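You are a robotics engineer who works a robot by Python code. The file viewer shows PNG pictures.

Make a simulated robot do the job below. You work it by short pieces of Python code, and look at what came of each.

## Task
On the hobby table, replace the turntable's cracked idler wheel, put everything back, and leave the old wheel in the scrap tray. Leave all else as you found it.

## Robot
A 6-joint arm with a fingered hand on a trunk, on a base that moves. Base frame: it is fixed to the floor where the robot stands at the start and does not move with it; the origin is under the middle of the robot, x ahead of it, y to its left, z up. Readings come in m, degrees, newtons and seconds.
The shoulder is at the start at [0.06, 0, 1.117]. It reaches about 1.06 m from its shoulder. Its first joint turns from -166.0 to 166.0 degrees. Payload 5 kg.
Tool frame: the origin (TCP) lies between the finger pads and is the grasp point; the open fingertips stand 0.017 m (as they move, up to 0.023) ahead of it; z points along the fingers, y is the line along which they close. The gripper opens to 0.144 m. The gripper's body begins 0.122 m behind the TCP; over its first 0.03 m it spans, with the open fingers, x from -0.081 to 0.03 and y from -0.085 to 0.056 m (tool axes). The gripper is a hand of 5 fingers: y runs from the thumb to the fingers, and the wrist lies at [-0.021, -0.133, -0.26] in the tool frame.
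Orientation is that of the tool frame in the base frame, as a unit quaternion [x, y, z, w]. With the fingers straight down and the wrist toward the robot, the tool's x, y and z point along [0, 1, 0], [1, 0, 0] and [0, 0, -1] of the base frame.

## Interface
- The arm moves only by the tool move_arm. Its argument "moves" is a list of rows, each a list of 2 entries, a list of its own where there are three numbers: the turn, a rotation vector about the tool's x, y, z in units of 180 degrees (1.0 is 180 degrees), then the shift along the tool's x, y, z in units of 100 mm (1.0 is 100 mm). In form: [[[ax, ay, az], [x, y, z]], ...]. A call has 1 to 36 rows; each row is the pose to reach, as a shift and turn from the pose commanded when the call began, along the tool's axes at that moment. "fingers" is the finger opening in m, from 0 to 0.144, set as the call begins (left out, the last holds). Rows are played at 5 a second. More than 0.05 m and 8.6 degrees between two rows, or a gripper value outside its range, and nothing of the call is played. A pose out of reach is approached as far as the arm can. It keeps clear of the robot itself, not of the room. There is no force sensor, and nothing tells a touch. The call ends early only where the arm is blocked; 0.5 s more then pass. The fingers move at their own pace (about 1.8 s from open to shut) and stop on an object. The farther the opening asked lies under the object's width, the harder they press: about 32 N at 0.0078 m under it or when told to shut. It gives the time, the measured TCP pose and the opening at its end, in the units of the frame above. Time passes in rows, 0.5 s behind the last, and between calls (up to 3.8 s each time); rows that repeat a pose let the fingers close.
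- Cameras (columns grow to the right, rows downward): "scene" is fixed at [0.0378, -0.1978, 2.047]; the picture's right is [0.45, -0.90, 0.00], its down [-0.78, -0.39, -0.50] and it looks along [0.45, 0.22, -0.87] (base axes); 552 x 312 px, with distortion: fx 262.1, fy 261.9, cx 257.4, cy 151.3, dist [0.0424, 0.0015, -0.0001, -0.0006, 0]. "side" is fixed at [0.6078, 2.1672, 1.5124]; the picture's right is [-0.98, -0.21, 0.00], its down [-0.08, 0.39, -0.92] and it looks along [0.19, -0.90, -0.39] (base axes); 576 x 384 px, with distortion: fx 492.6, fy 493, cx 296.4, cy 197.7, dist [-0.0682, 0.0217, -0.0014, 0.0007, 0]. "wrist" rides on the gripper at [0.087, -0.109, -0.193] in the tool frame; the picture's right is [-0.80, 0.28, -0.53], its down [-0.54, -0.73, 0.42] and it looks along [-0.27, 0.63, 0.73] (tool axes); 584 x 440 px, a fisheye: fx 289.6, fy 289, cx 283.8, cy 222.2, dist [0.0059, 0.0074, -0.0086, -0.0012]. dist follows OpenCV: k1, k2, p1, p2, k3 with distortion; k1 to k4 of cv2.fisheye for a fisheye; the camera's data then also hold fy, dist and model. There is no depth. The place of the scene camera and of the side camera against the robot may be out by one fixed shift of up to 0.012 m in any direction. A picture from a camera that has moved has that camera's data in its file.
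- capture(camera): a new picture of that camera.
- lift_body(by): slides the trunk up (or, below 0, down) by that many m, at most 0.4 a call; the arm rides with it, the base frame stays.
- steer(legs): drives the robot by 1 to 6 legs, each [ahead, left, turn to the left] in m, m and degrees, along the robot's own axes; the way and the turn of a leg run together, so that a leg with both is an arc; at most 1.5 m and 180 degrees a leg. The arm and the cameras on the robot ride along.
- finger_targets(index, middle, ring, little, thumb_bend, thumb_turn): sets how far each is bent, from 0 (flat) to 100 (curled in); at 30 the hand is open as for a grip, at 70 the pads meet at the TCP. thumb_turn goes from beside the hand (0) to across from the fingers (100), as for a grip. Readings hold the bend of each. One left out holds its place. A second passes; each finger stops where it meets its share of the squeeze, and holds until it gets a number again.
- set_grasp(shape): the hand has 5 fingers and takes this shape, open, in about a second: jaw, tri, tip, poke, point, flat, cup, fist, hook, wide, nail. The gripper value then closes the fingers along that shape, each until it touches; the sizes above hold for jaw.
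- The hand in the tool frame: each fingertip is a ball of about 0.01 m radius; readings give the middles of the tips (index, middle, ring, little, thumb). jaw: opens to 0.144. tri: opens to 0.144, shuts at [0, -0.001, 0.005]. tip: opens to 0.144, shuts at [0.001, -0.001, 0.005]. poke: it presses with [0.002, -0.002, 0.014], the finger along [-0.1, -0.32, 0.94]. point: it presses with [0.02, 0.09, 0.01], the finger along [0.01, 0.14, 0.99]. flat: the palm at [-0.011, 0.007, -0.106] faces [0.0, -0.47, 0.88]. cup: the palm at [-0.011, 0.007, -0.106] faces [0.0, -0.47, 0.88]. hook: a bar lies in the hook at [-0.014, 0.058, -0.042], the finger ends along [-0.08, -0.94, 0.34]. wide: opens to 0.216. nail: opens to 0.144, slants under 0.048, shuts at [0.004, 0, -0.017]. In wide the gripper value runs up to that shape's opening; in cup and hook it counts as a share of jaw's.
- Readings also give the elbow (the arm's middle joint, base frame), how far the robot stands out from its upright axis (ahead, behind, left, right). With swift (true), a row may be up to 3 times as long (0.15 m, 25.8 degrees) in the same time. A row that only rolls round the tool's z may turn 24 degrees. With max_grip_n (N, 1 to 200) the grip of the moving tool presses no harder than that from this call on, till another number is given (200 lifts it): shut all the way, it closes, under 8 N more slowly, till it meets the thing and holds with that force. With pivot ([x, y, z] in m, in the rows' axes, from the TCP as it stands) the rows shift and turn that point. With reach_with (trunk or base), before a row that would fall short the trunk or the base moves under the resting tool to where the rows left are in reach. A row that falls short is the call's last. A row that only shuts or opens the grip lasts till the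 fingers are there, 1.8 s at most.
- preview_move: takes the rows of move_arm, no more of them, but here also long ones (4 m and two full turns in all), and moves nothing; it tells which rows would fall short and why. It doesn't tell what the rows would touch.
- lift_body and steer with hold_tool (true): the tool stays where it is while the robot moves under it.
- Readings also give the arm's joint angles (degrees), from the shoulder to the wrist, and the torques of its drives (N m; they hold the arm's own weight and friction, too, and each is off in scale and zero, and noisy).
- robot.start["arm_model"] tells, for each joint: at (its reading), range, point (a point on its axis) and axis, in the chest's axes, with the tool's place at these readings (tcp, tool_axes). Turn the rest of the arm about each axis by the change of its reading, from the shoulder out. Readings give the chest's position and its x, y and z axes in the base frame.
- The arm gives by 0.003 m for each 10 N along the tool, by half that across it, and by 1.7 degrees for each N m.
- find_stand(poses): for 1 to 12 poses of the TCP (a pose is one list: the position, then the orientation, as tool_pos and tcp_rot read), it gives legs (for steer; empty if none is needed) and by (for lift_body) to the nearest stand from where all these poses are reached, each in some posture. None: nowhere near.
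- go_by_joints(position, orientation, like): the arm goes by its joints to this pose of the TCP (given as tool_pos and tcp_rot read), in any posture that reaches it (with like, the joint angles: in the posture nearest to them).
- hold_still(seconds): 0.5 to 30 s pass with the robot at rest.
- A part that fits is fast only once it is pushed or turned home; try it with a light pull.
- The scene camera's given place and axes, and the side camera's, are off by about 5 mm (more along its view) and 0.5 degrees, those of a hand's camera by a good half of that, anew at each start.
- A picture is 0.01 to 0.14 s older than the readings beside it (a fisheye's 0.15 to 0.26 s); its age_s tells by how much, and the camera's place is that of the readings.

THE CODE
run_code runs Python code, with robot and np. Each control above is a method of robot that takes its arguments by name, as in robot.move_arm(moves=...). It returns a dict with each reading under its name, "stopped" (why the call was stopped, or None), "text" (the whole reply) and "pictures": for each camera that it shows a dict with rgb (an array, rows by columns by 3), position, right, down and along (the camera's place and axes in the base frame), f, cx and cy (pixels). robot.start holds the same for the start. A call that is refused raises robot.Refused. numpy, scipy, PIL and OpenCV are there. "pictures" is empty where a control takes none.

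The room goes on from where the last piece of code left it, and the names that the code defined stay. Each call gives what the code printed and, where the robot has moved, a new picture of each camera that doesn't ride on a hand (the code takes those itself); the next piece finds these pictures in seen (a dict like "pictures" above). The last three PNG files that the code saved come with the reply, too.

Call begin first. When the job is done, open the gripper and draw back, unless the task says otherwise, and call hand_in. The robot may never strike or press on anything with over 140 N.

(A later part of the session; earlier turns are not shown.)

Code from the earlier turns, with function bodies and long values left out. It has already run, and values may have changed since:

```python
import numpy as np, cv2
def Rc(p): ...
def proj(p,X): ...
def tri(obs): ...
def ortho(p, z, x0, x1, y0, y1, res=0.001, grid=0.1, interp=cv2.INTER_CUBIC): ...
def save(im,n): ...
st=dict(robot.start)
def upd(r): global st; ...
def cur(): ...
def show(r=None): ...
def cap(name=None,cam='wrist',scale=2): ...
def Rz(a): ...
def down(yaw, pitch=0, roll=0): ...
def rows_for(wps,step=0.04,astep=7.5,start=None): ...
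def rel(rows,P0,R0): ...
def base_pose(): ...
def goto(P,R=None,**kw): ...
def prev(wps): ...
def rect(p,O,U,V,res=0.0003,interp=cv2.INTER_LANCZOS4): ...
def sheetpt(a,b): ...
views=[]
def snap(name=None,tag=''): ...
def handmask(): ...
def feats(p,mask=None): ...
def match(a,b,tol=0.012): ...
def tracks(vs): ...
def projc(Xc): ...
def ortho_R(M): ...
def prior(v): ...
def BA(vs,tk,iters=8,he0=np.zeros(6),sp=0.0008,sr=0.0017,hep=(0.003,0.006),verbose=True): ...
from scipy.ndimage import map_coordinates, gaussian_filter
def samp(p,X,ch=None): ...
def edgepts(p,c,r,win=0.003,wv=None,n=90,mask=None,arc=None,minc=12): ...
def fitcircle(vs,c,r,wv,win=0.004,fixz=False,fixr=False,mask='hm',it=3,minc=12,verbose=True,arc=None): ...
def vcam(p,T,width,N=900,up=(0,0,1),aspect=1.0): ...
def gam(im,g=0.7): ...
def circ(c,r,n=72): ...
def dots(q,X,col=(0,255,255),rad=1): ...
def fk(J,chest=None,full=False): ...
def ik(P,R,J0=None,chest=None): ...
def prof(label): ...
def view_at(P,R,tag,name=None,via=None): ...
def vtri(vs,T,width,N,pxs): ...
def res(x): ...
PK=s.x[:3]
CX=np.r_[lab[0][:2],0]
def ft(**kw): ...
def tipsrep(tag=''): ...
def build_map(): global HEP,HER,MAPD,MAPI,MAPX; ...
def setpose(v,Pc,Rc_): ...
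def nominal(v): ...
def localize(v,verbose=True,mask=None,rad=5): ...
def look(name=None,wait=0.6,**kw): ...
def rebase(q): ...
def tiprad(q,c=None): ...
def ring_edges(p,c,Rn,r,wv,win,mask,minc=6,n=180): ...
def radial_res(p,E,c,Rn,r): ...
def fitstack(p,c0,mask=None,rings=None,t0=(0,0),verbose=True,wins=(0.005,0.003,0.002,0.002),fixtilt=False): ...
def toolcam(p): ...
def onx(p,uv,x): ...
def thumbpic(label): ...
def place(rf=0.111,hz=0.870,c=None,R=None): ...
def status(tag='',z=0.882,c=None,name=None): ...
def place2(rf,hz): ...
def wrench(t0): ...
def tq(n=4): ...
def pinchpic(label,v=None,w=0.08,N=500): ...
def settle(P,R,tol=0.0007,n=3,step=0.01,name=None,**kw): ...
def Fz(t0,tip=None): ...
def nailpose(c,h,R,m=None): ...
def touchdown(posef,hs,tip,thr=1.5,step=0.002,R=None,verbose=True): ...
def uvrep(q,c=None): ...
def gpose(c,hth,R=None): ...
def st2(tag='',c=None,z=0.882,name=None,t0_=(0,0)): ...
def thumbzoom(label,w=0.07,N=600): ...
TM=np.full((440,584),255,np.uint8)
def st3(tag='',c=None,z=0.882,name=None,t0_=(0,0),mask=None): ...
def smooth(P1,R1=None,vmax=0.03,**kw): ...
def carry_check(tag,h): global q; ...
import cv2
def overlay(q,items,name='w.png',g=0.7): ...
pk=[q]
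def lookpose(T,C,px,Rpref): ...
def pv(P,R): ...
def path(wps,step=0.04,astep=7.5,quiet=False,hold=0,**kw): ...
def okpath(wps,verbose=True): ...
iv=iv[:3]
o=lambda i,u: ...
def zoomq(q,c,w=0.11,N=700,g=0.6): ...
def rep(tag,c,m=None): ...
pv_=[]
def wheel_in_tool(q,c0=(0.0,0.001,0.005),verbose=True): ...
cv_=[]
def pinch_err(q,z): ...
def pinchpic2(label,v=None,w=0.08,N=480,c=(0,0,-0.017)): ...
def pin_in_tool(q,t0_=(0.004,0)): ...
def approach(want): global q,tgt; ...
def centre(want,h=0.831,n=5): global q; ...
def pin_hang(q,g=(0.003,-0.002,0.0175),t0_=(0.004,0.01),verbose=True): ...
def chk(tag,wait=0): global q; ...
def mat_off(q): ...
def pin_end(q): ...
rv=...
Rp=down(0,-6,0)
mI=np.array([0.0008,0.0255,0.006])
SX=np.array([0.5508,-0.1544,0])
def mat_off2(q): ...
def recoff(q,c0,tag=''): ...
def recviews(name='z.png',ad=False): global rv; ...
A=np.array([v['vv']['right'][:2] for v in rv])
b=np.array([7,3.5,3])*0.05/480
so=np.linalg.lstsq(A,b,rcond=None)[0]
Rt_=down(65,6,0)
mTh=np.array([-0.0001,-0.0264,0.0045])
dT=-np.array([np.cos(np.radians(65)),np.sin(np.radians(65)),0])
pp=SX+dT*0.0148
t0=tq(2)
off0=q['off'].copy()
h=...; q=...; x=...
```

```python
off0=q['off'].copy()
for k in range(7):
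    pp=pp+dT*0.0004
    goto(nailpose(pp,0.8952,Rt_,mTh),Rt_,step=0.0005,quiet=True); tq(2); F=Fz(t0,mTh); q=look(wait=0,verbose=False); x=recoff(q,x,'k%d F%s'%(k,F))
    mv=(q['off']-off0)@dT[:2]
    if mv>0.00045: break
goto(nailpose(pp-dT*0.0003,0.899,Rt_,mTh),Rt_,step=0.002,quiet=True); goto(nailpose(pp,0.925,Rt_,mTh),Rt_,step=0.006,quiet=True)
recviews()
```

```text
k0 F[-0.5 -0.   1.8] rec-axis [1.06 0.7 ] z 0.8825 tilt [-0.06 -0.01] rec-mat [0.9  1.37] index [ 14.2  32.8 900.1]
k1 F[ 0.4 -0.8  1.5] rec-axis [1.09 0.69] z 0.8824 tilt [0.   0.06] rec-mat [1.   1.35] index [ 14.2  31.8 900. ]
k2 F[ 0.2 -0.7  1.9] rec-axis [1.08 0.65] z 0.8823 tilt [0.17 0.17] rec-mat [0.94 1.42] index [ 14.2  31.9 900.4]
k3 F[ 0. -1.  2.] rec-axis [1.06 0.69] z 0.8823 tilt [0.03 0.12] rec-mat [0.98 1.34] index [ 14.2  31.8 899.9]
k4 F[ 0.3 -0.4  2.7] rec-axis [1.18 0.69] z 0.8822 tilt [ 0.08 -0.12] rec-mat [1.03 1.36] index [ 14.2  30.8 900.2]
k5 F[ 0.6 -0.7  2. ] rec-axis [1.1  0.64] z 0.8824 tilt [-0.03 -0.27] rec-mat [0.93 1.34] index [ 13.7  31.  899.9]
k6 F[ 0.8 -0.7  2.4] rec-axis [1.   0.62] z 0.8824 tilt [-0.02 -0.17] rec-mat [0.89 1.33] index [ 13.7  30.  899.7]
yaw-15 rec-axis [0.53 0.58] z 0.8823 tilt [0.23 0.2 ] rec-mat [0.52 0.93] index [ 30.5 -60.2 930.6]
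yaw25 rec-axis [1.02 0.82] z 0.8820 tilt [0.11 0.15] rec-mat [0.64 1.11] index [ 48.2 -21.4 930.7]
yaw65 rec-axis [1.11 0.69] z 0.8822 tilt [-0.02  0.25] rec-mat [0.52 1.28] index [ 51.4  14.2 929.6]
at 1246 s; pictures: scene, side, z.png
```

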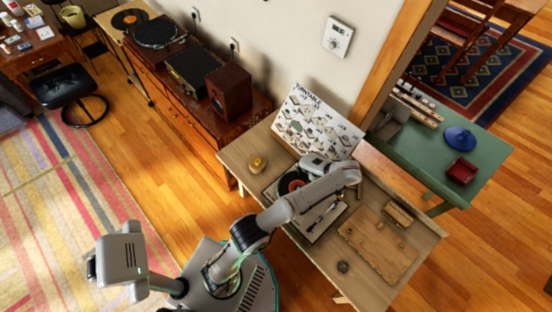

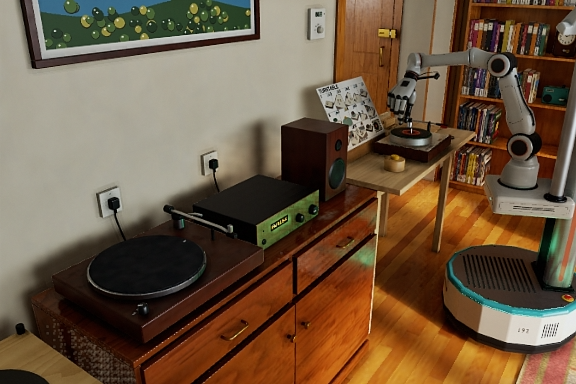

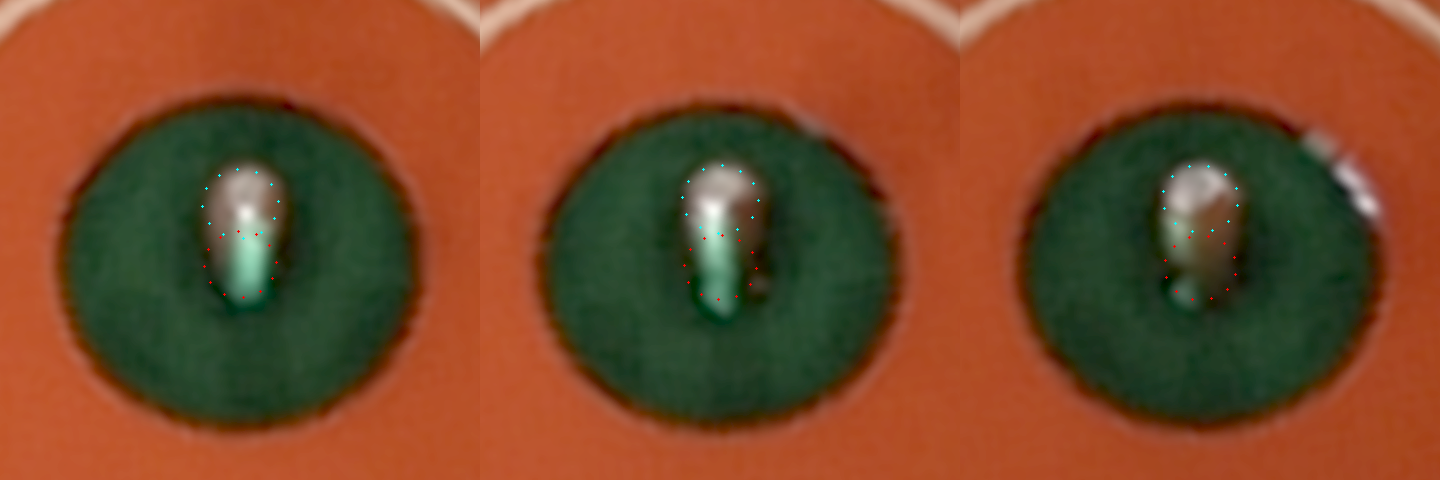

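```python
goto(np.array([0.59,-0.06,0.95]),down(20,0,0),step=0.03,quiet=True)
upd(robot.set_grasp(shape='nail'))
av=[]; ims=[]
for yaw,off,z in [(35,[-0.04,0.02,0],0.88),(0,[-0.04,0.02,0],0.88),(-21,[-0.04,0.03,0],0.88)]:
    R=down(yaw,0,0); P=np.array([PK[0],PK[1],z])+R.apply(off)
    if not okpath([(P,R)]): continue
    path([(P,R)],step=0.025,astep=7,hold=1,quiet=True,fingers=0.047,max_grip_n=8); v=look(); av.append(v)
    v['vv']=zoomq(v,np.r_[PK[:2],0.835],0.07,480,0.9); ims.append(v['vv']['rgb'])
save(np.hstack(ims),'z.png'); print(st['fingertips'])
```

```text
loc n 90 inl 55 med 0.56 shift mm [-0.1  0.2 -0.4] tcp [0.6541 0.0695 0.8792] vs cmd mm [-2.9 -1.3 -0.8] deg [ 0.31 -0.01  0.08]
loc n 266 inl 184 med 0.43 shift mm [-0.4 -0.3 -0.3] tcp [0.6366 0.0511 0.8796] vs cmd mm [-1.  -1.  -0.4] deg [0.32 0.12 0.15]
loc n 448 inl 314 med 0.41 shift mm [-0.5 -0.1 -0. ] tcp [0.6293 0.0432 0.8808] vs cmd mm [-2.  -0.8  0.8] deg [ 0.38 -0.08  0.51]
[[0.002, 0.0347, -0.0157], [-0.0127, -0.0062, -0.0668], [-0.0346, -0.0093, -0.0777], [-0.0514, -0.0125, -0.0884], [0.0021, -0.0353, -0.0178]]
at 1256 s; pictures: scene, side, z.png
```

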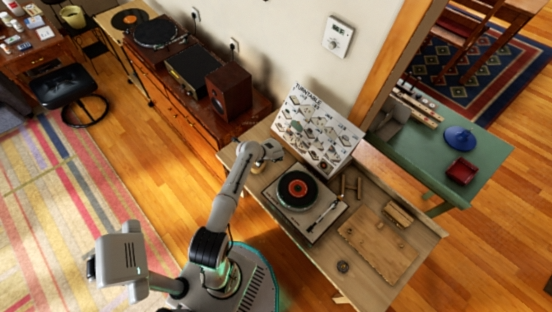

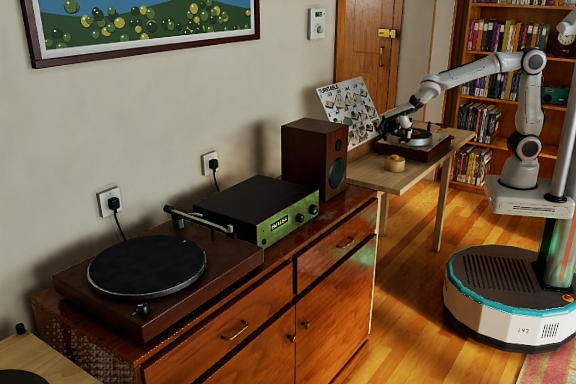

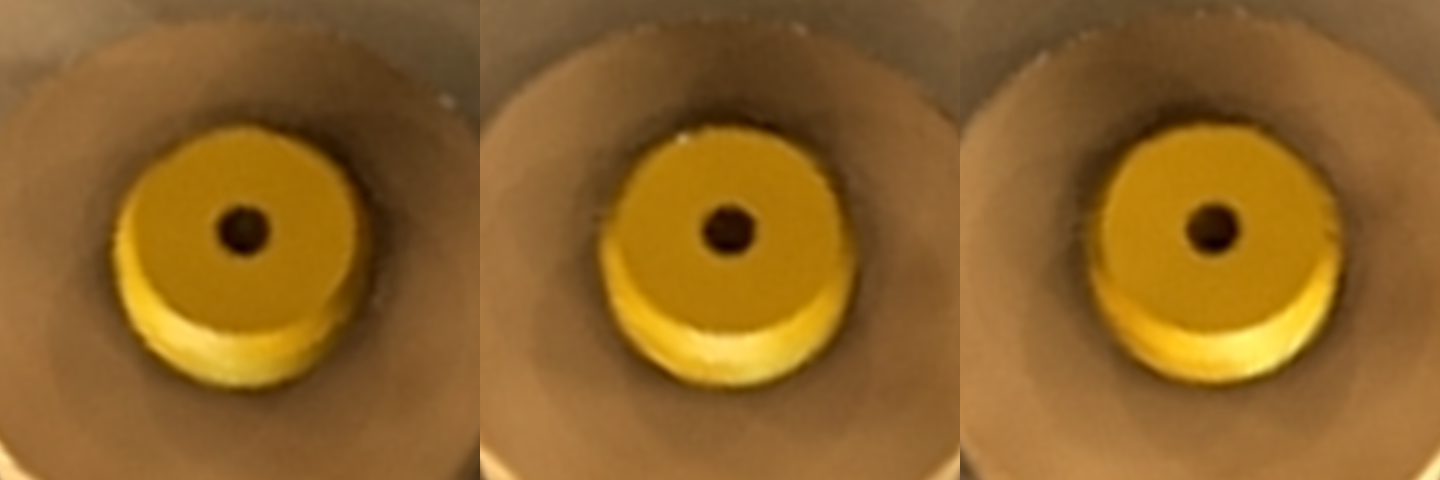

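```python
ah,e=tri([(av[0]['vv'],(243,230)),(av[1]['vv'],(248,229)),(av[2]['vv'],(252,228))]); print(ah,e)
ca,ra=fitcircle(av,ah,0.004,(1,1,0),win=0.002,mask=None)
AD=np.r_[ca[:2],0]; R0=down(-21,0,0); midN=np.array([0.002,-0.0001,-0.0163])
q=settle(nailpose(AD,0.858,R0,midN),R0,tol=0.0006,step=0.012)
goto(nailpose(AD,0.845,R0,midN),R0,step=0.004,quiet=True); goto(nailpose(AD,0.842,R0,midN),R0,step=0.002,quiet=True); t0=tq(2)
def repN(tag,c):
    tq(2); F=Fz(t0,midN); q=look(wait=0,verbose=False); tw=q['T'][0]+q['T'][1].apply(q['tips'])
    print(tag,'F',F,'dev',((q['T'][0]-base_pose()[0])*1000).round(1),'w',st['width'],((tw[[0,4]]-c)*1000).round(1).tolist()); q['F']=F; return q
for h in (0.8395,0.838,0.837,0.836,0.835):
    goto(nailpose(AD,h,R0,midN),R0,step=0.001,quiet=True); q=repN('h%.4f'%h,AD)
    if q['F'][2]>0.9: break
hA=h
save(zoomq(q,AD+[0,0,0.835],0.09,700,0.8)['rgb'],'z.png')
```

```text
[0.616  0.0915 0.8421] [array([-1. ,  1.2]), array([ 0.5, -0.1]), array([-0.8, -1.2])]
c [0.6158 0.0915 0.8421] r 0.0038 n [90, 90, 90] mad mm 0.11
  settle err mm [-0.5 -2.2  0.2] deg [ 0.31 -0.29  0.48]
  settle err mm [ 0.5 -0.2  0.3] deg [-0.33  0.21 -0.39]
  settle err mm [-0.2  0.8  0.1] deg [ 0.42 -0.    0.13]
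h0.8395 F [-0.4  0.1  0.3] dev [-1.4  0.8  0.5] w 0.0451 [[31.1, -11.7, 839.3], [-34.3, 13.3, 841.6]]
h0.8380 F [-0.1  0.4  0.3] dev [-1.7  1.2  0.3] w 0.0451 [[30.8, -11.3, 837.6], [-34.6, 13.7, 839.9]]
h0.8370 F [ 0.3 -0.3 -0.2] dev [-1.3  1.4  0.1] w 0.0451 [[31.3, -11.1, 836.5], [-34.1, 13.9, 838.7]]
h0.8360 F [ 2.  -1.5  2.1] dev [-0.5  1.8  0.8] w 0.0452 [[31.8, -10.1, 836.7], [-33.4, 14.3, 838.3]]
at 1270 s; pictures: scene, side, z.png
```

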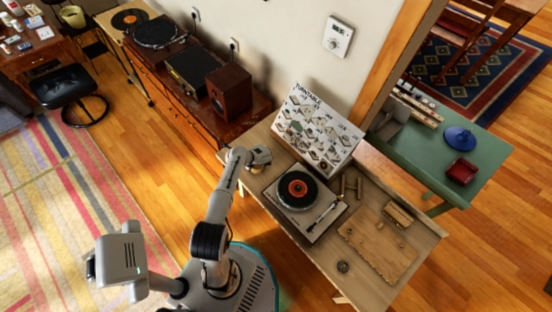

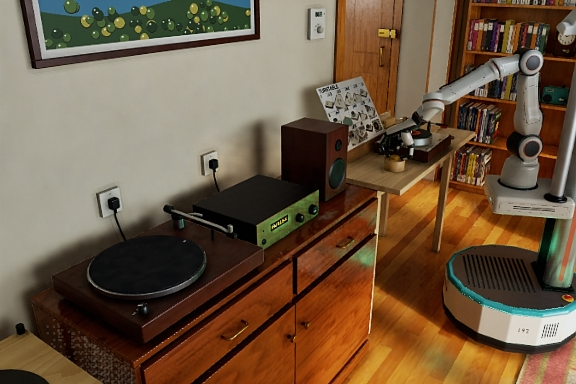

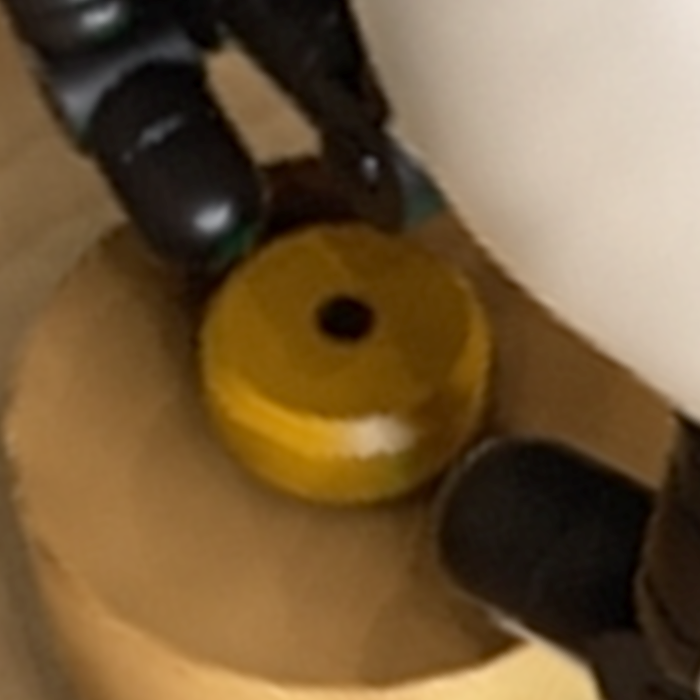

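```python
ADc=AD+[0.0008,-0.0015,0]
goto(nailpose(ADc,0.8376,R0,midN),R0,step=0.001,quiet=True); q=repN('centre',AD)
goto(nailpose(ADc,0.8376,R0,midN),R0,hold=6,quiet=True,fingers=0.02,max_grip_n=8); q=repN('closed',AD)
def hole_in_tool(q,zt=None,g=None,verbose=True):
    Pt,Rt=q['T']; c=Pt+Rt.apply(g)
    cz,rz=fitcircle([q],c,0.0039,(1,1,0),win=0.0025,mask=None,fixz=True,verbose=False,minc=6,it=4)
    a=Rt.inv().apply(cz-Pt)
    if verbose: print('   hole in tool',(a*1000).round(2),'r %.2f'%(rz*1000),'world',cz.round(4))
    return a,cz
gA=q['T'][1].inv().apply(np.r_[AD[:2],0.8421]-q['T'][0]); gA,_=hole_in_tool(q,g=gA)
ims=[zoomq(q,q['T'][0]+q['T'][1].apply([0.002,0,-0.014]),0.08,480,0.8)['rgb']]
for h in (0.842,0.86):
    goto(nailpose(ADc,h,R0,midN),R0,step=0.002,quiet=True); q=repN('h%.3f'%h,AD); a,_=hole_in_tool(q,g=gA)
    ims.append(zoomq(q,q['T'][0]+q['T'][1].apply([0.002,0,-0.014]),0.08,480,0.8)['rgb'])
save(np.hstack(ims),'z.png')
```

```text
centre F [ 0.1 -0.9  1.8] dev [-1.2  1.9 -0.8] w 0.0447 [[31.9, -11.5, 836.7], [-33.3, 12.9, 838.4]]
closed F [ 0.5 -0.2  0.7] dev [-1.3  1.8 -1.1] w 0.0318 [[24.3, -8.7, 835.5], [-24.6, 9.9, 838.6]]
   hole in tool [  3.31  -0.84 -21.92] r 3.65 world [0.6151 0.0932 0.8421]
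h0.842 F [-0.2  0.2  0.1] dev [-1.4  1.2 -1.3] w 0.0318 [[24.3, -9.4, 839.8], [-24.7, 9.3, 842.9]]
   hole in tool [  3.44  -1.   -21.92] r 3.64 world [0.615  0.0927 0.8464]
h0.860 F [-1.2  0.7  0.4] dev [-1.1  1.  -1. ] w 0.0308 [[24.5, -9.5, 858.0], [-24.1, 8.9, 859.6]]
   hole in tool [  3.41  -1.42 -21.92] r 3.71 world [0.6148 0.0927 0.8646]
at 1280 s; pictures: scene, side, z.png
```

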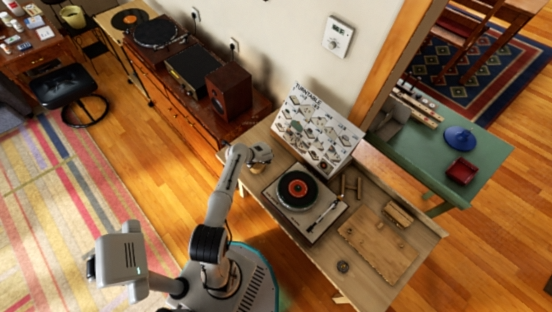

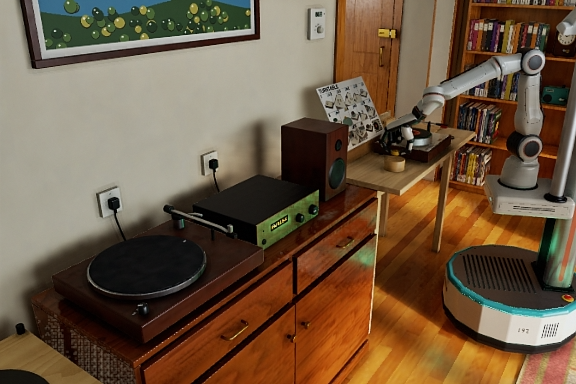

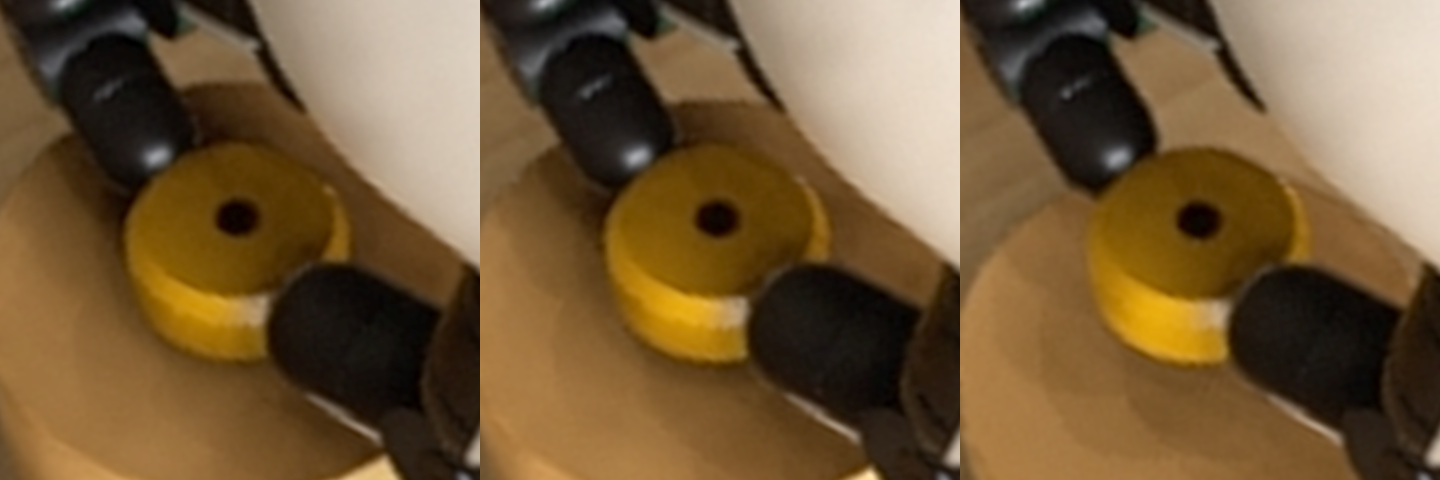

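```python
mH=a.copy(); SXs=np.array([0.5511,-0.1542,0])
wp=[(nailpose(ADc,0.94,R0,mH),R0),(nailpose(SXs,0.945,R0,mH),R0)]
print(okpath(wp+[(nailpose(SXs,0.897,R0,mH),R0)]))
path(wp,step=0.02,quiet=True)
q=settle(nailpose(SXs,0.923,R0,mH),R0,tol=0.0005,step=0.006,n=4); a,cz=hole_in_tool(q,g=mH)
save(zoomq(q,SXs+[0,0,0.905],0.1,700,0.8)['rgb'],'z.png')
```

```text
True
  settle err mm [ 0.9  2.5 -1.5] deg [ 0.18 -0.07 -0.1 ]
  settle err mm [-0.5  0.5  0.1] deg [ 0.18 -0.07 -0.09]
  settle err mm [-0.1  0.   0.2] deg [0.01 0.38 0.44]
  settle err mm [-0.5 -0.5  0.2] deg [-0.11 -0.23 -0.05]
   hole in tool [  3.68  -1.62 -21.92] r 3.78 world [ 0.5504 -0.1543  0.9231]
at 1290 s; pictures: scene, side, z.png
```

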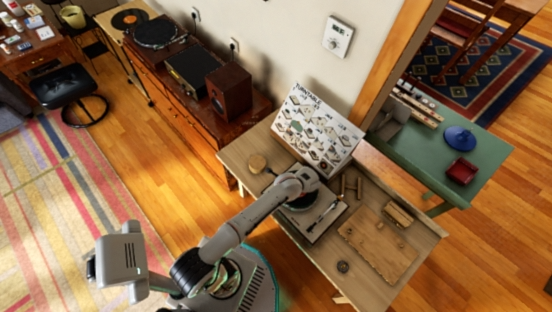

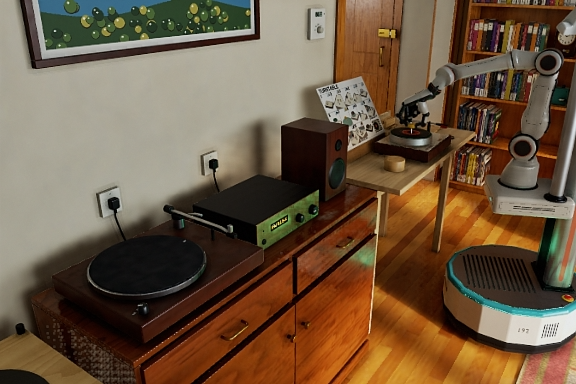

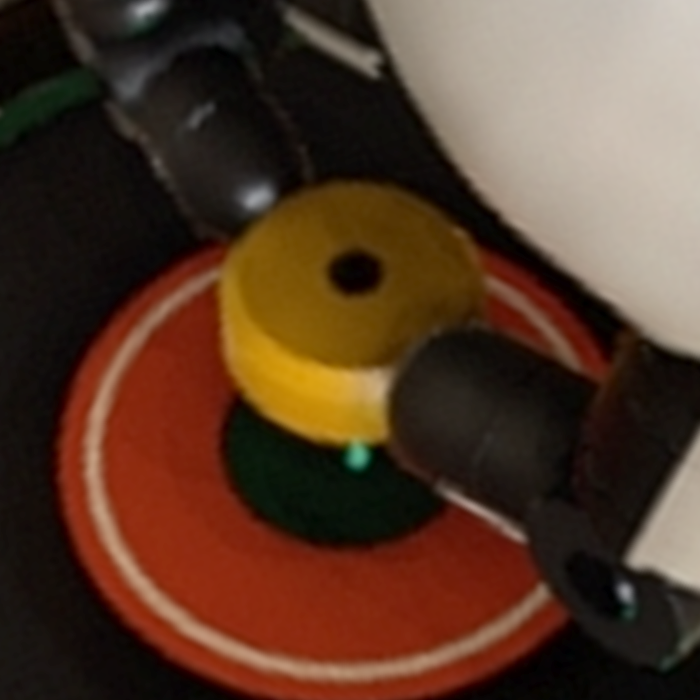

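```python
tgt=SXs+[0.0006,0.0001,0]; gH=a.copy()
goto(nailpose(tgt,0.920,R0,mH),R0,step=0.001,quiet=True); t0=tq(2); ims=[]
for h in (0.917,0.914,0.911,0.907,0.903,0.9005,0.899,0.898):
    goto(nailpose(tgt,h,R0,mH),R0,step=0.001,quiet=True); q=repN('h%.4f'%h,SXs); a,cz=hole_in_tool(q,g=gH)
    ims.append(zoomq(q,SXs+[0,0,0.897],0.09,360,0.8)['rgb'])
    if q['F'][2]>2 : break
hA=h
while len(ims)<8: ims.append(ims[-1]*0)
save(np.vstack([np.hstack(ims[:4]),np.hstack(ims[4:])]),'z.png')
```

```text
h0.9170 F [-0.   0.1  0.2] dev [-0.4 -1.   0.2] w 0.031 [[25.7, -11.7, 910.8], [-22.8, 7.3, 912.9]]
   hole in tool [  3.67  -1.63 -21.92] r 3.75 world [ 0.5512 -0.1548  0.9171]
h0.9140 F [1.  0.6 3.2] dev [ 0.1 -0.5  2.4] w 0.0313 [[24.8, -9.7, 912.2], [-22.4, 7.8, 912.1]]
   hole in tool [  3.1   -1.6  -21.92] r 3.75 world [ 0.5514 -0.1548  0.9164]
at 1296 s; pictures: scene, side, z.png
```

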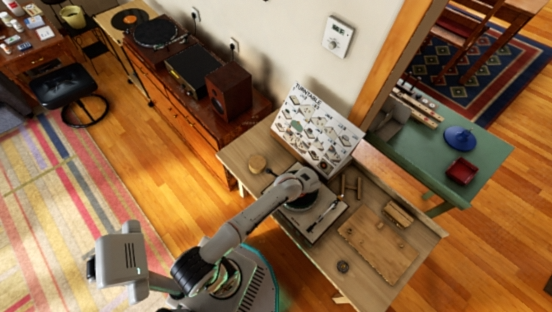

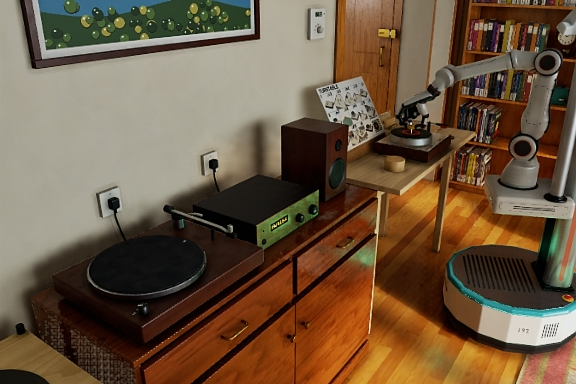

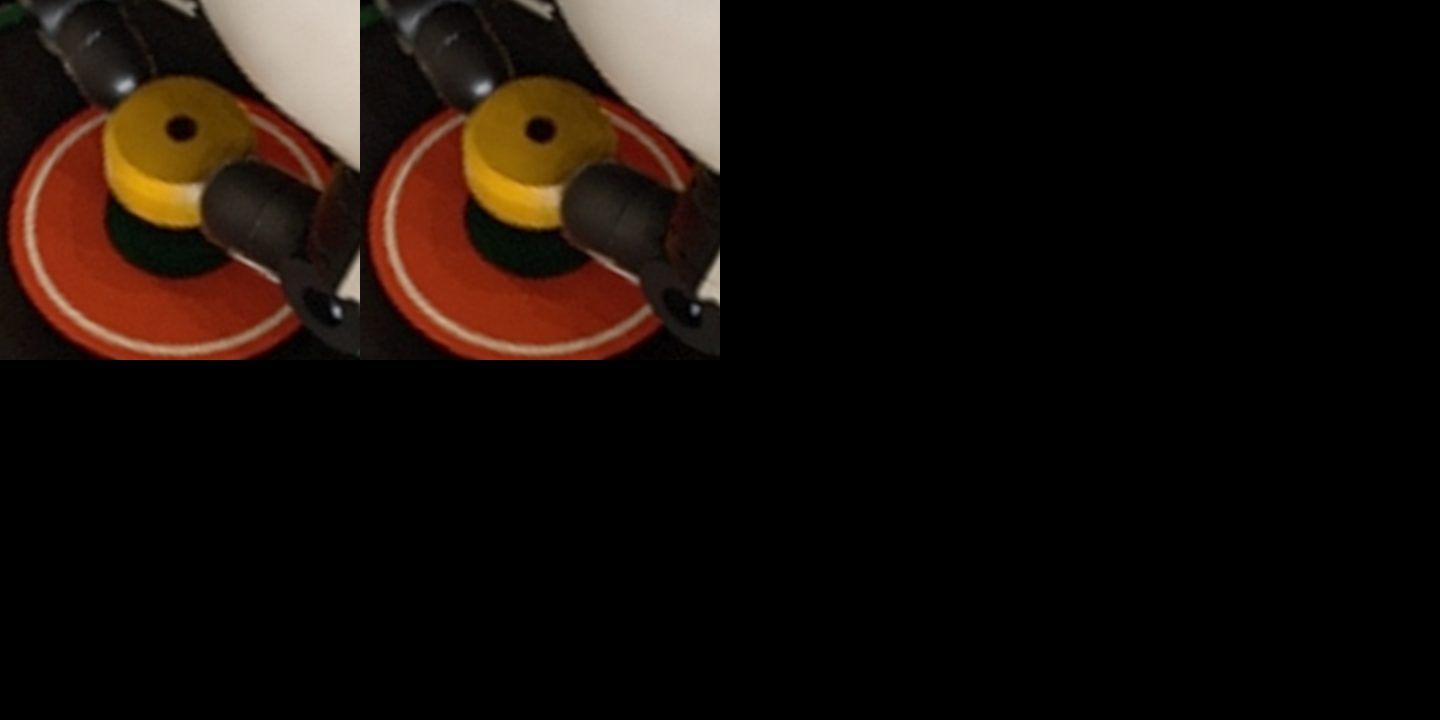

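```python
goto(nailpose(tgt,0.921,R0,mH),R0,step=0.001,quiet=True); q=repN('up',SXs); a,cz=hole_in_tool(q,g=gH)
allv=av+[pk[2]]+iv[:6]+pv_+cv_+rv[:2]
obs=[]; ims=[]
for v in allv:
    u=proj(v,np.array([0.6158,0.0915,0.840]))
    if not(15<u[0]<570 and 15<u[1]<425) or TM[int(u[1]),int(u[0])]==0: continue
    vv=vcam(v,[0.6158,0.0915,0.840],0.06,240); g=vv['rgb'].astype(float).sum(2); g=gaussian_filter(g,4); sub=g[95:145,95:145]
    w=np.maximum(sub.min()+0.4*(np.median(sub)-sub.min())-sub,0); yy,xx=np.mgrid[95:145,95:145]; c=np.array([(w*xx).sum(),(w*yy).sum()])/w.sum()
    obs.append((vv,c)); im=vv['rgb'].copy(); cv2.circle(im,(int(round(c[0])),int(round(c[1]))),1,(0,255,255),-1); ims.append(im)
X,e=tri(obs); print(len(obs),X,np.round(e,1).tolist())
while len(ims)%6: ims.append(ims[0]*0)
save(np.vstack([np.hstack(ims[i:i+6]) for i in range(0,len(ims),6)]),'z.png')
save(zoomq(q,q['T'][0]+q['T'][1].apply(gH+[0,0,0.008]),0.06,900,0.7)['rgb'],'a.png')
```

```text
up F [-0.5 -0.1  0.4] dev [-0.3 -1.  -0. ] w 0.031 [[25.8, -11.2, 915.2], [-22.6, 7.4, 916.1]]
   hole in tool [  3.16  -1.44 -21.92] r 3.76 world [ 0.5512 -0.1553  0.9209]
17 [0.6171 0.091  0.8409] [[2.3, -1.9], [-0.4, -3.7], [-4.0, -4.1], [1.3, -1.2], [-1.3, 0.7], [-0.6, 0.7], [-0.8, 1.0], [-1.1, 0.1], [-1.4, 0.9], [-0.9, -0.3], [-0.8, 1.1], [-0.5, 1.2], [-0.9, 0.2], [-0.9, 0.2], [-1.4, 0.7], [0.7, -0.4], [0.2, -0.5]]
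at 1299 s; pictures: scene, side, z.png, a.png
```

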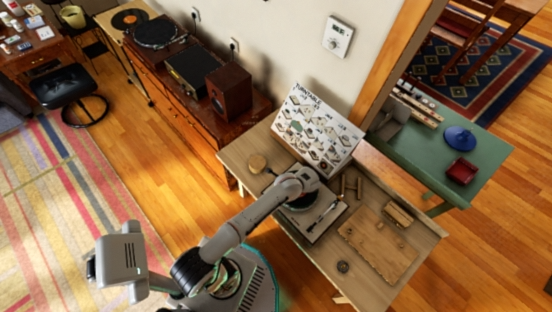

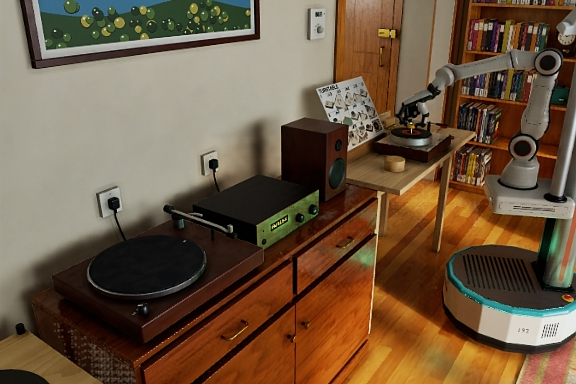

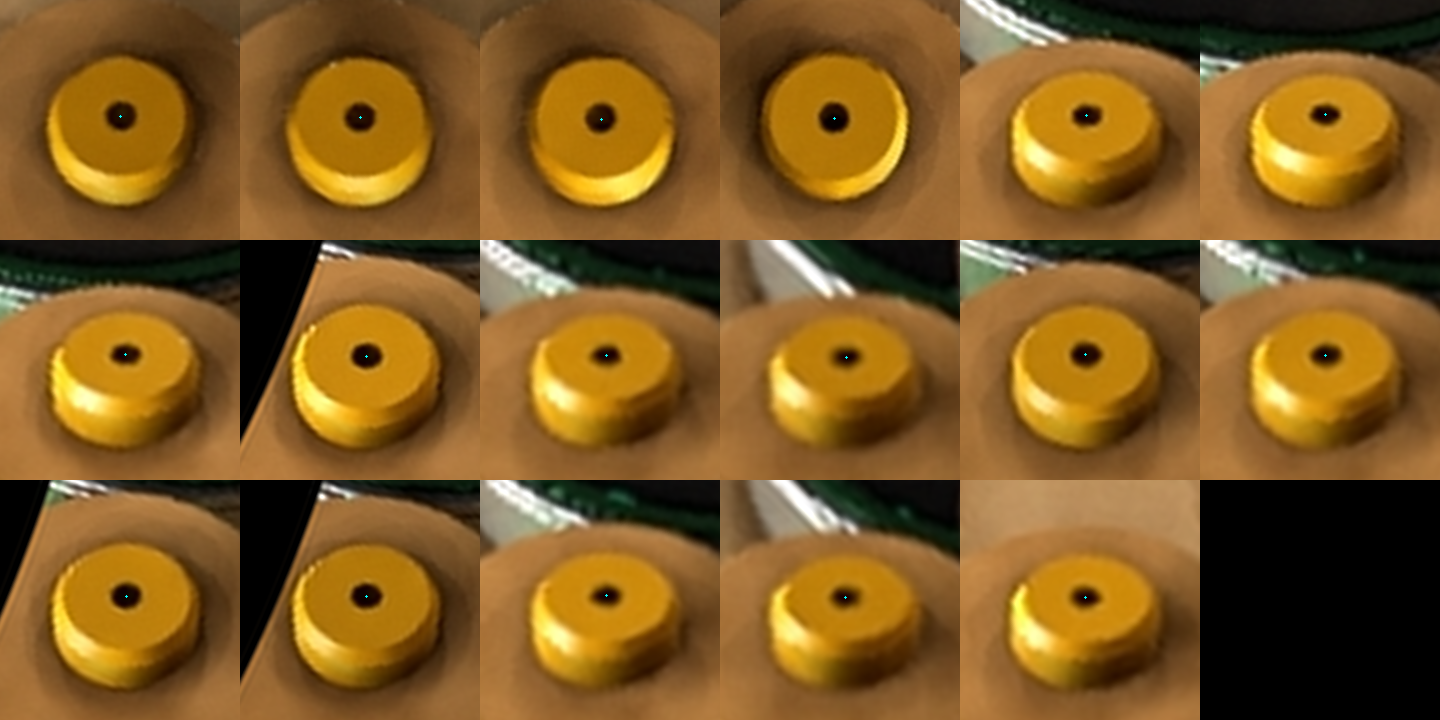

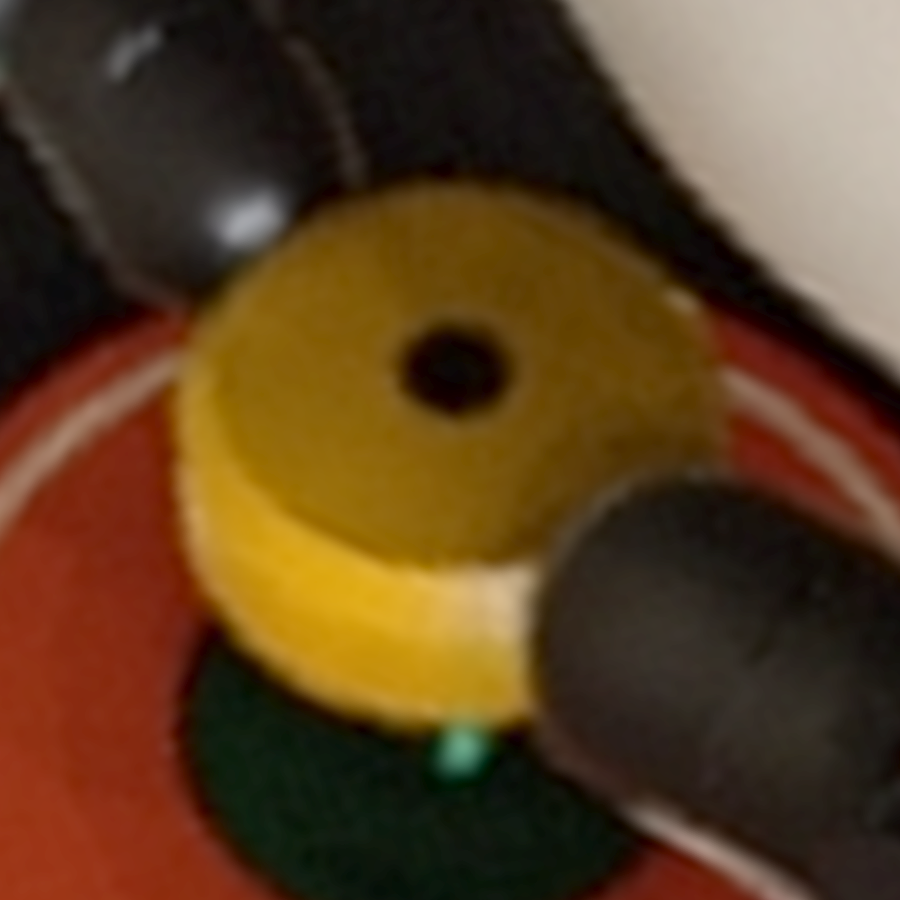

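```python
want=SXs[:2]+[-0.00045,0.00075]; gH=a.copy()
for h in (0.920,0.919,0.9185):
    tgt[:2]+=0.9*(want-cz[:2])
    goto(nailpose(tgt,h,R0,mH),R0,step=0.001,hold=1,quiet=True); q=look(wait=0,verbose=False); a,cz=hole_in_tool(q,g=gH)
    if np.abs(want-cz[:2]).max()<0.0004: break
goto(nailpose(tgt,0.918,R0,mH),R0,step=0.001,quiet=True); t0=tq(2); ims=[]
for h in (0.916,0.914,0.911,0.907,0.903,0.9005,0.899,0.898):
    goto(nailpose(tgt,h,R0,mH),R0,step=0.001,quiet=True); q=repN('h%.4f'%h,SXs); a,cz=hole_in_tool(q,g=gH)
    ims.append(zoomq(q,SXs+[0,0,0.897],0.09,360,0.8)['rgb'])
    if q['F'][2]>2 : break
hA=h
while len(ims)<8: ims.append(ims[-1]*0)
save(np.vstack([np.hstack(ims[:4]),np.hstack(ims[4:])]),'z.png')
```

```text
hole in tool [  3.18  -1.42 -21.92] r 3.75 world [ 0.551  -0.1544  0.9201]
   hole in tool [  3.15  -1.38 -21.92] r 3.76 world [ 0.5502 -0.154   0.9198]
   hole in tool [  3.17  -1.41 -21.92] r 3.74 world [ 0.5501 -0.1531  0.9196]
h0.9160 F [-0.3 -0.1  0.3] dev [-0.7 -1.5  0.6] w 0.031 [[25.1, -8.6, 910.9], [-23.1, 9.4, 911.9]]
   hole in tool [  3.77  -2.14 -21.92] r 3.72 world [ 0.55   -0.1519  0.9166]
h0.9140 F [-1.2 -0.3  1.2] dev [-0.7 -1.5  0.9] w 0.0311 [[24.1, -7.7, 908.7], [-23.1, 9.5, 910.1]]
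   hole in tool [  3.68  -1.98 -21.92] r 3.77 world [ 0.5502 -0.152   0.9149]
h0.9110 F [-1.9  0.1 -0.3] dev [-0.7 -1.3  0.3] w 0.0312 [[24.0, -7.5, 905.1], [-23.2, 9.6, 906.6]]
   hole in tool [  3.83  -2.23 -21.92] r 3.73 world [ 0.5499 -0.1516  0.9113]
h0.9070 F [-2.2  0.5  0.5] dev [-0.6 -0.9 -0.1] w 0.0309 [[24.2, -7.1, 900.7], [-23.0, 10.0, 902.2]]
   hole in tool [  3.78  -2.23 -21.92] r 3.80 world [ 0.55   -0.1513  0.9069]
h0.9030 F [-1.5  0.2  0.3] dev [-0.7 -0.9  0.5] w 0.0312 [[25.5, -7.0, 897.4], [-23.1, 10.0, 898.8]]
   hole in tool [  3.52  -1.67 -21.92] r 3.96 world [ 0.5504 -0.1517  0.9035]
h0.9005 F [-1.1 -0.1  0.3] dev [-1.  -1.4  0.1] w 0.0312 [[25.1, -7.5, 894.5], [-23.5, 9.5, 895.9]]
   hole in tool [  3.43  -1.49 -21.92] r 4.16 world [ 0.5501 -0.1524  0.9006]
h0.8990 F [-0.7  0.2  0.1] dev [-1.1 -1.5  0.6] w 0.0303 [[24.5, -8.6, 893.6], [-23.5, 10.8, 895.6]]
   hole in tool [  3.95  -1.69 -21.92] r 4.11 world [ 0.5501 -0.1519  0.8996]
h0.8980 F [0.3 0.1 2. ] dev [-1.  -1.5  0.6] w 0.0304 [[24.6, -8.7, 892.6], [-23.4, 10.7, 894.5]]
   hole in tool [  3.96  -2.33 -21.92] r 4.27 world [ 0.5496 -0.1517  0.8985]
at 1317 s; pictures: scene, side, z.png
```

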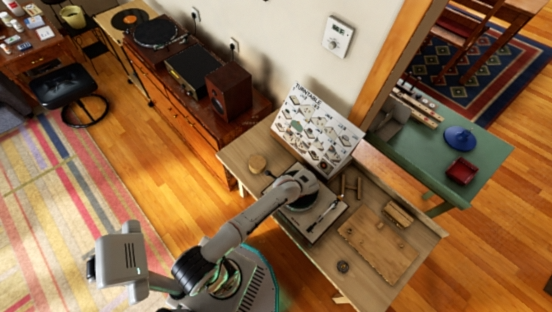

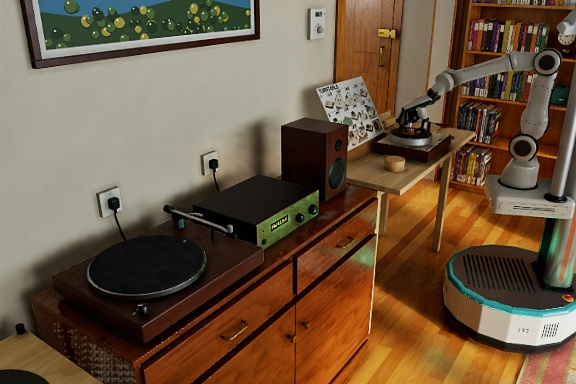

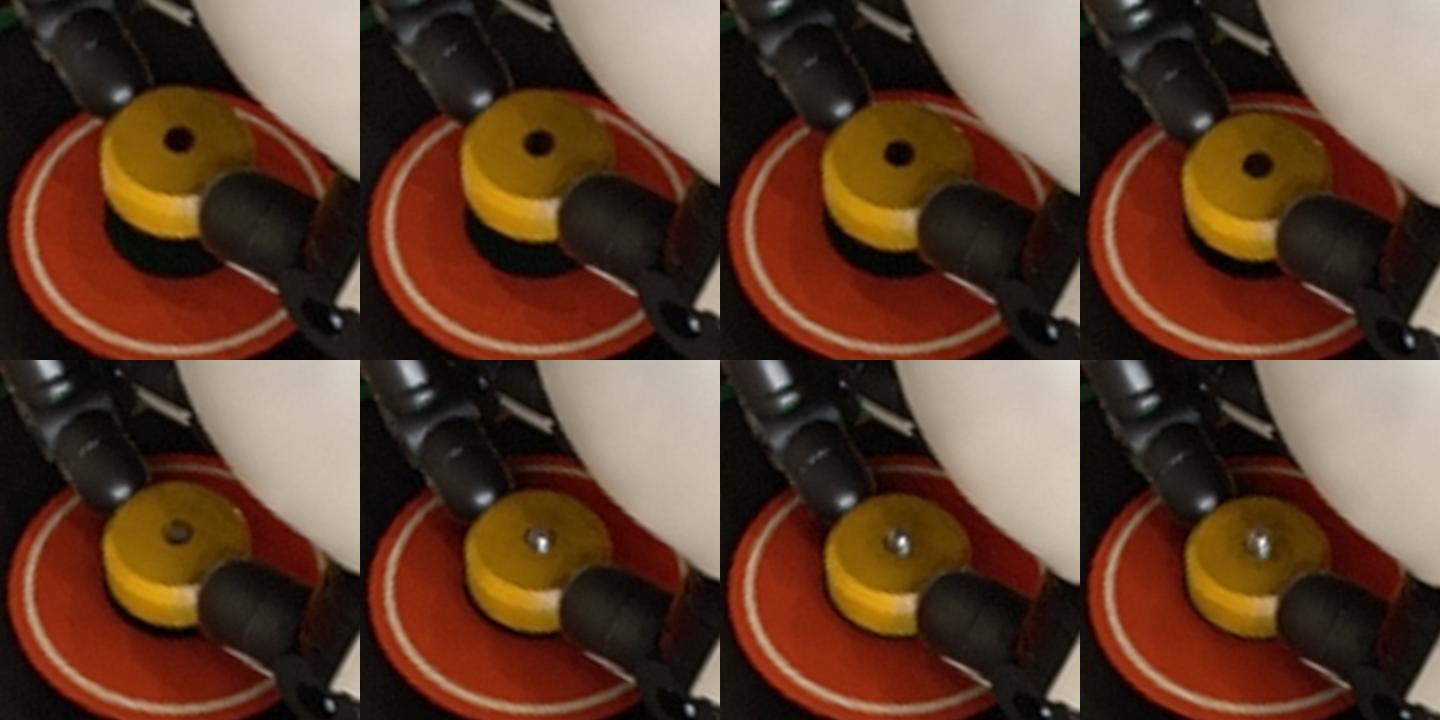

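```python
goto(nailpose(tgt,0.8992,R0,mH),R0,hold=2,step=0.001,quiet=True,max_grip_n=2)
goto(nailpose(tgt,0.8995,R0,mH),R0,hold=3,quiet=True,fingers=0.043,max_grip_n=8); q=repN('open',SXs)
a0=zoomq(q,SXs+[0,0,0.89],0.08,600,0.7)['rgb']
goto(nailpose(tgt,0.945,R0,mH),R0,step=0.005,quiet=True)
fv=[]; ims=[]
for yaw,off,z in [(-21,[-0.05,0.04,0],0.925),(20,[-0.04,0.03,0],0.925),(65,[-0.04,0.03,0],0.925)]:
    R=down(yaw,0,0); P=np.array([CX[0],CX[1],z])+R.apply(off)
    if not okpath([(P,R)]): continue
    path([(P,R)],step=0.02,astep=7,hold=1,quiet=True); v=look(verbose=False); fv.append(v); v['mask']=TM
    recoff(v,SX,'yaw%d'%yaw); v['vv']=zoomq(v,SXs+[0,0,0.888],0.06,480,0.7); ims.append(v['vv']['rgb'])
save(np.hstack(ims),'z.png'); save(a0,'a.png')
print([(i,v.get('tag')) for i,v in enumerate(views)])
```

```text
open F [ 0.4 -0.   0.3] dev [-1.  -0.3 -0.4] w 0.0423 [[30.7, -10.8, 893.5], [-29.8, 14.3, 895.2]]
yaw-21 rec-axis [0.57 0.69] z 0.8820 tilt [ 0.33 -0.02] rec-mat [0.52 0.99] index [ 50.2 -71.3 942.8]
yaw20 rec-axis [1.03 0.79] z 0.8821 tilt [0.14 0.23] rec-mat [0.49 1.11] index [ 71.6 -15.3 941. ]
yaw65 rec-axis [1.09 0.83] z 0.8821 tilt [-0.16  0.21] rec-mat [0.35 1.21] index [ 61.5  40.3 941.1]
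[(0, 'tt3'), (1, 'tt0'), (2, 'tt1'), (3, 'tt2'), (4, 'nw2'), (5, 'nw0'), (6, 'nw1'), (7, 'nw3'), (8, 'pk0'), (9, 'pk1'), (10, 'pl2')]
at 1330 s; pictures: scene, side, z.png, a.png
```

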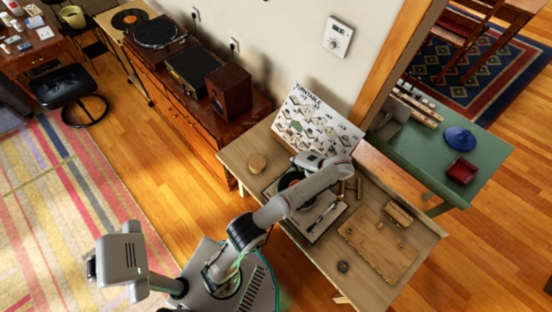

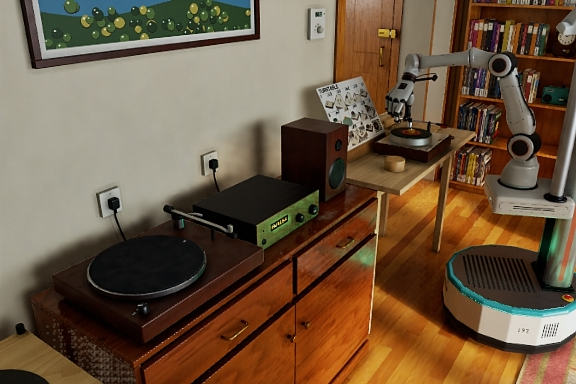

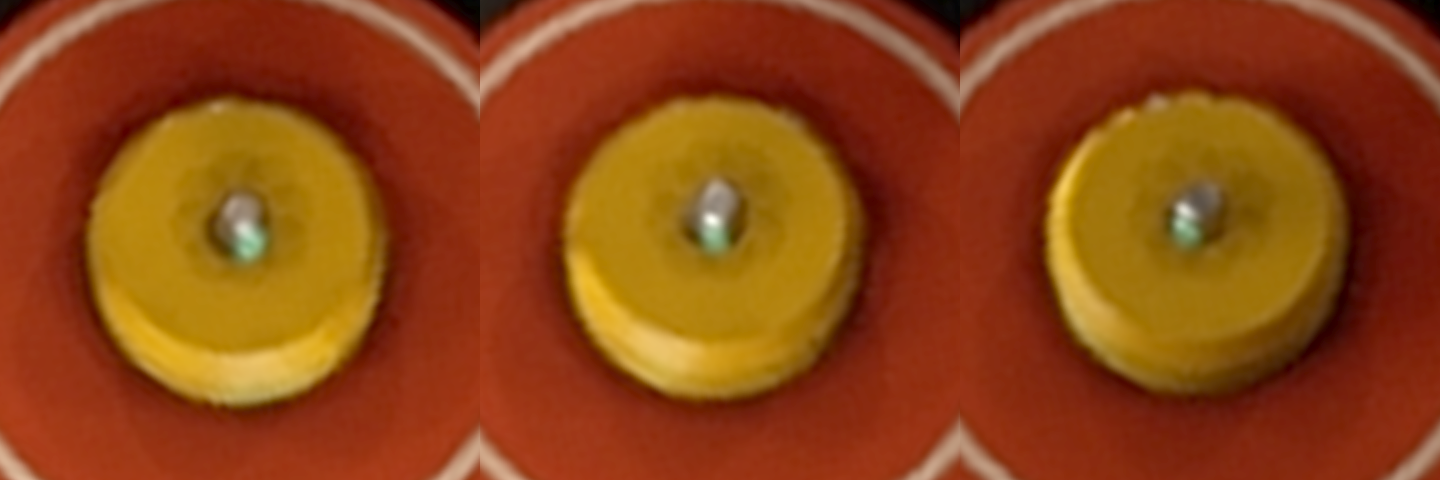

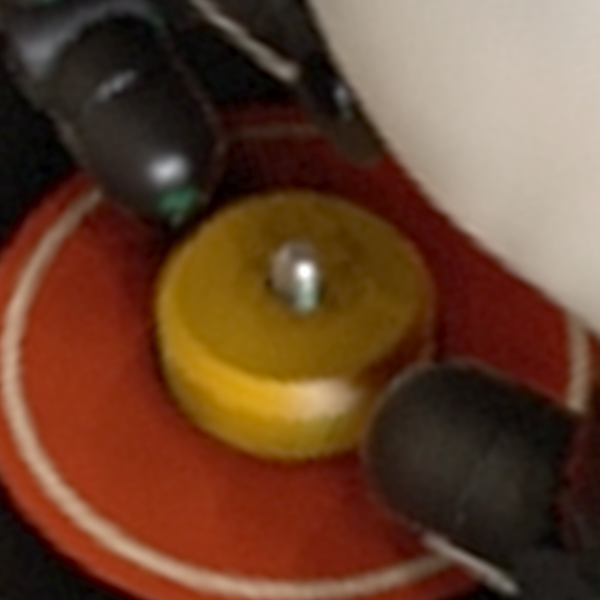

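```python
for i in range(4):
    P,R=views[i]['tcp']; print(i,P,R.apply([0,0,1]).round(2),R.apply([0,1,0]).round(2),views[i]['position'],okpath([(P+[0,0,0.01],R),(P,R)]))
```

```text
0 [ 0.4817 -0.314   0.9732] [-0.09  0.01 -1.  ] [ 0.92  0.39 -0.08] [ 0.366  -0.2782  1.18  ] True
1 [ 0.503  -0.2409  1.0207] [-0.5   0.18 -0.85] [ 0.78 -0.33 -0.53] [ 0.546  -0.158   1.2401] True
would fall short: row 10, 11 (row 10: the arm would meet the robot's body; short by 0.006 m and 3.0 degrees; the last pose is in reach with the trunk moved by 0.05 m; with reach_with the robot looks for a place from which the rows are in reach)
2 [ 0.4035 -0.199   0.987 ] [-0.17 -0.02 -0.99] [ 0.82 -0.56 -0.13] [ 0.3949 -0.0603  1.1816] False
3 [ 0.4184 -0.0609  0.9708] [-0.07 -0.01 -1.  ] [ 0.2  -0.98 -0.01] [0.4941 0.0648 1.1605] True
at 1330 s; pictures: scene, side
```

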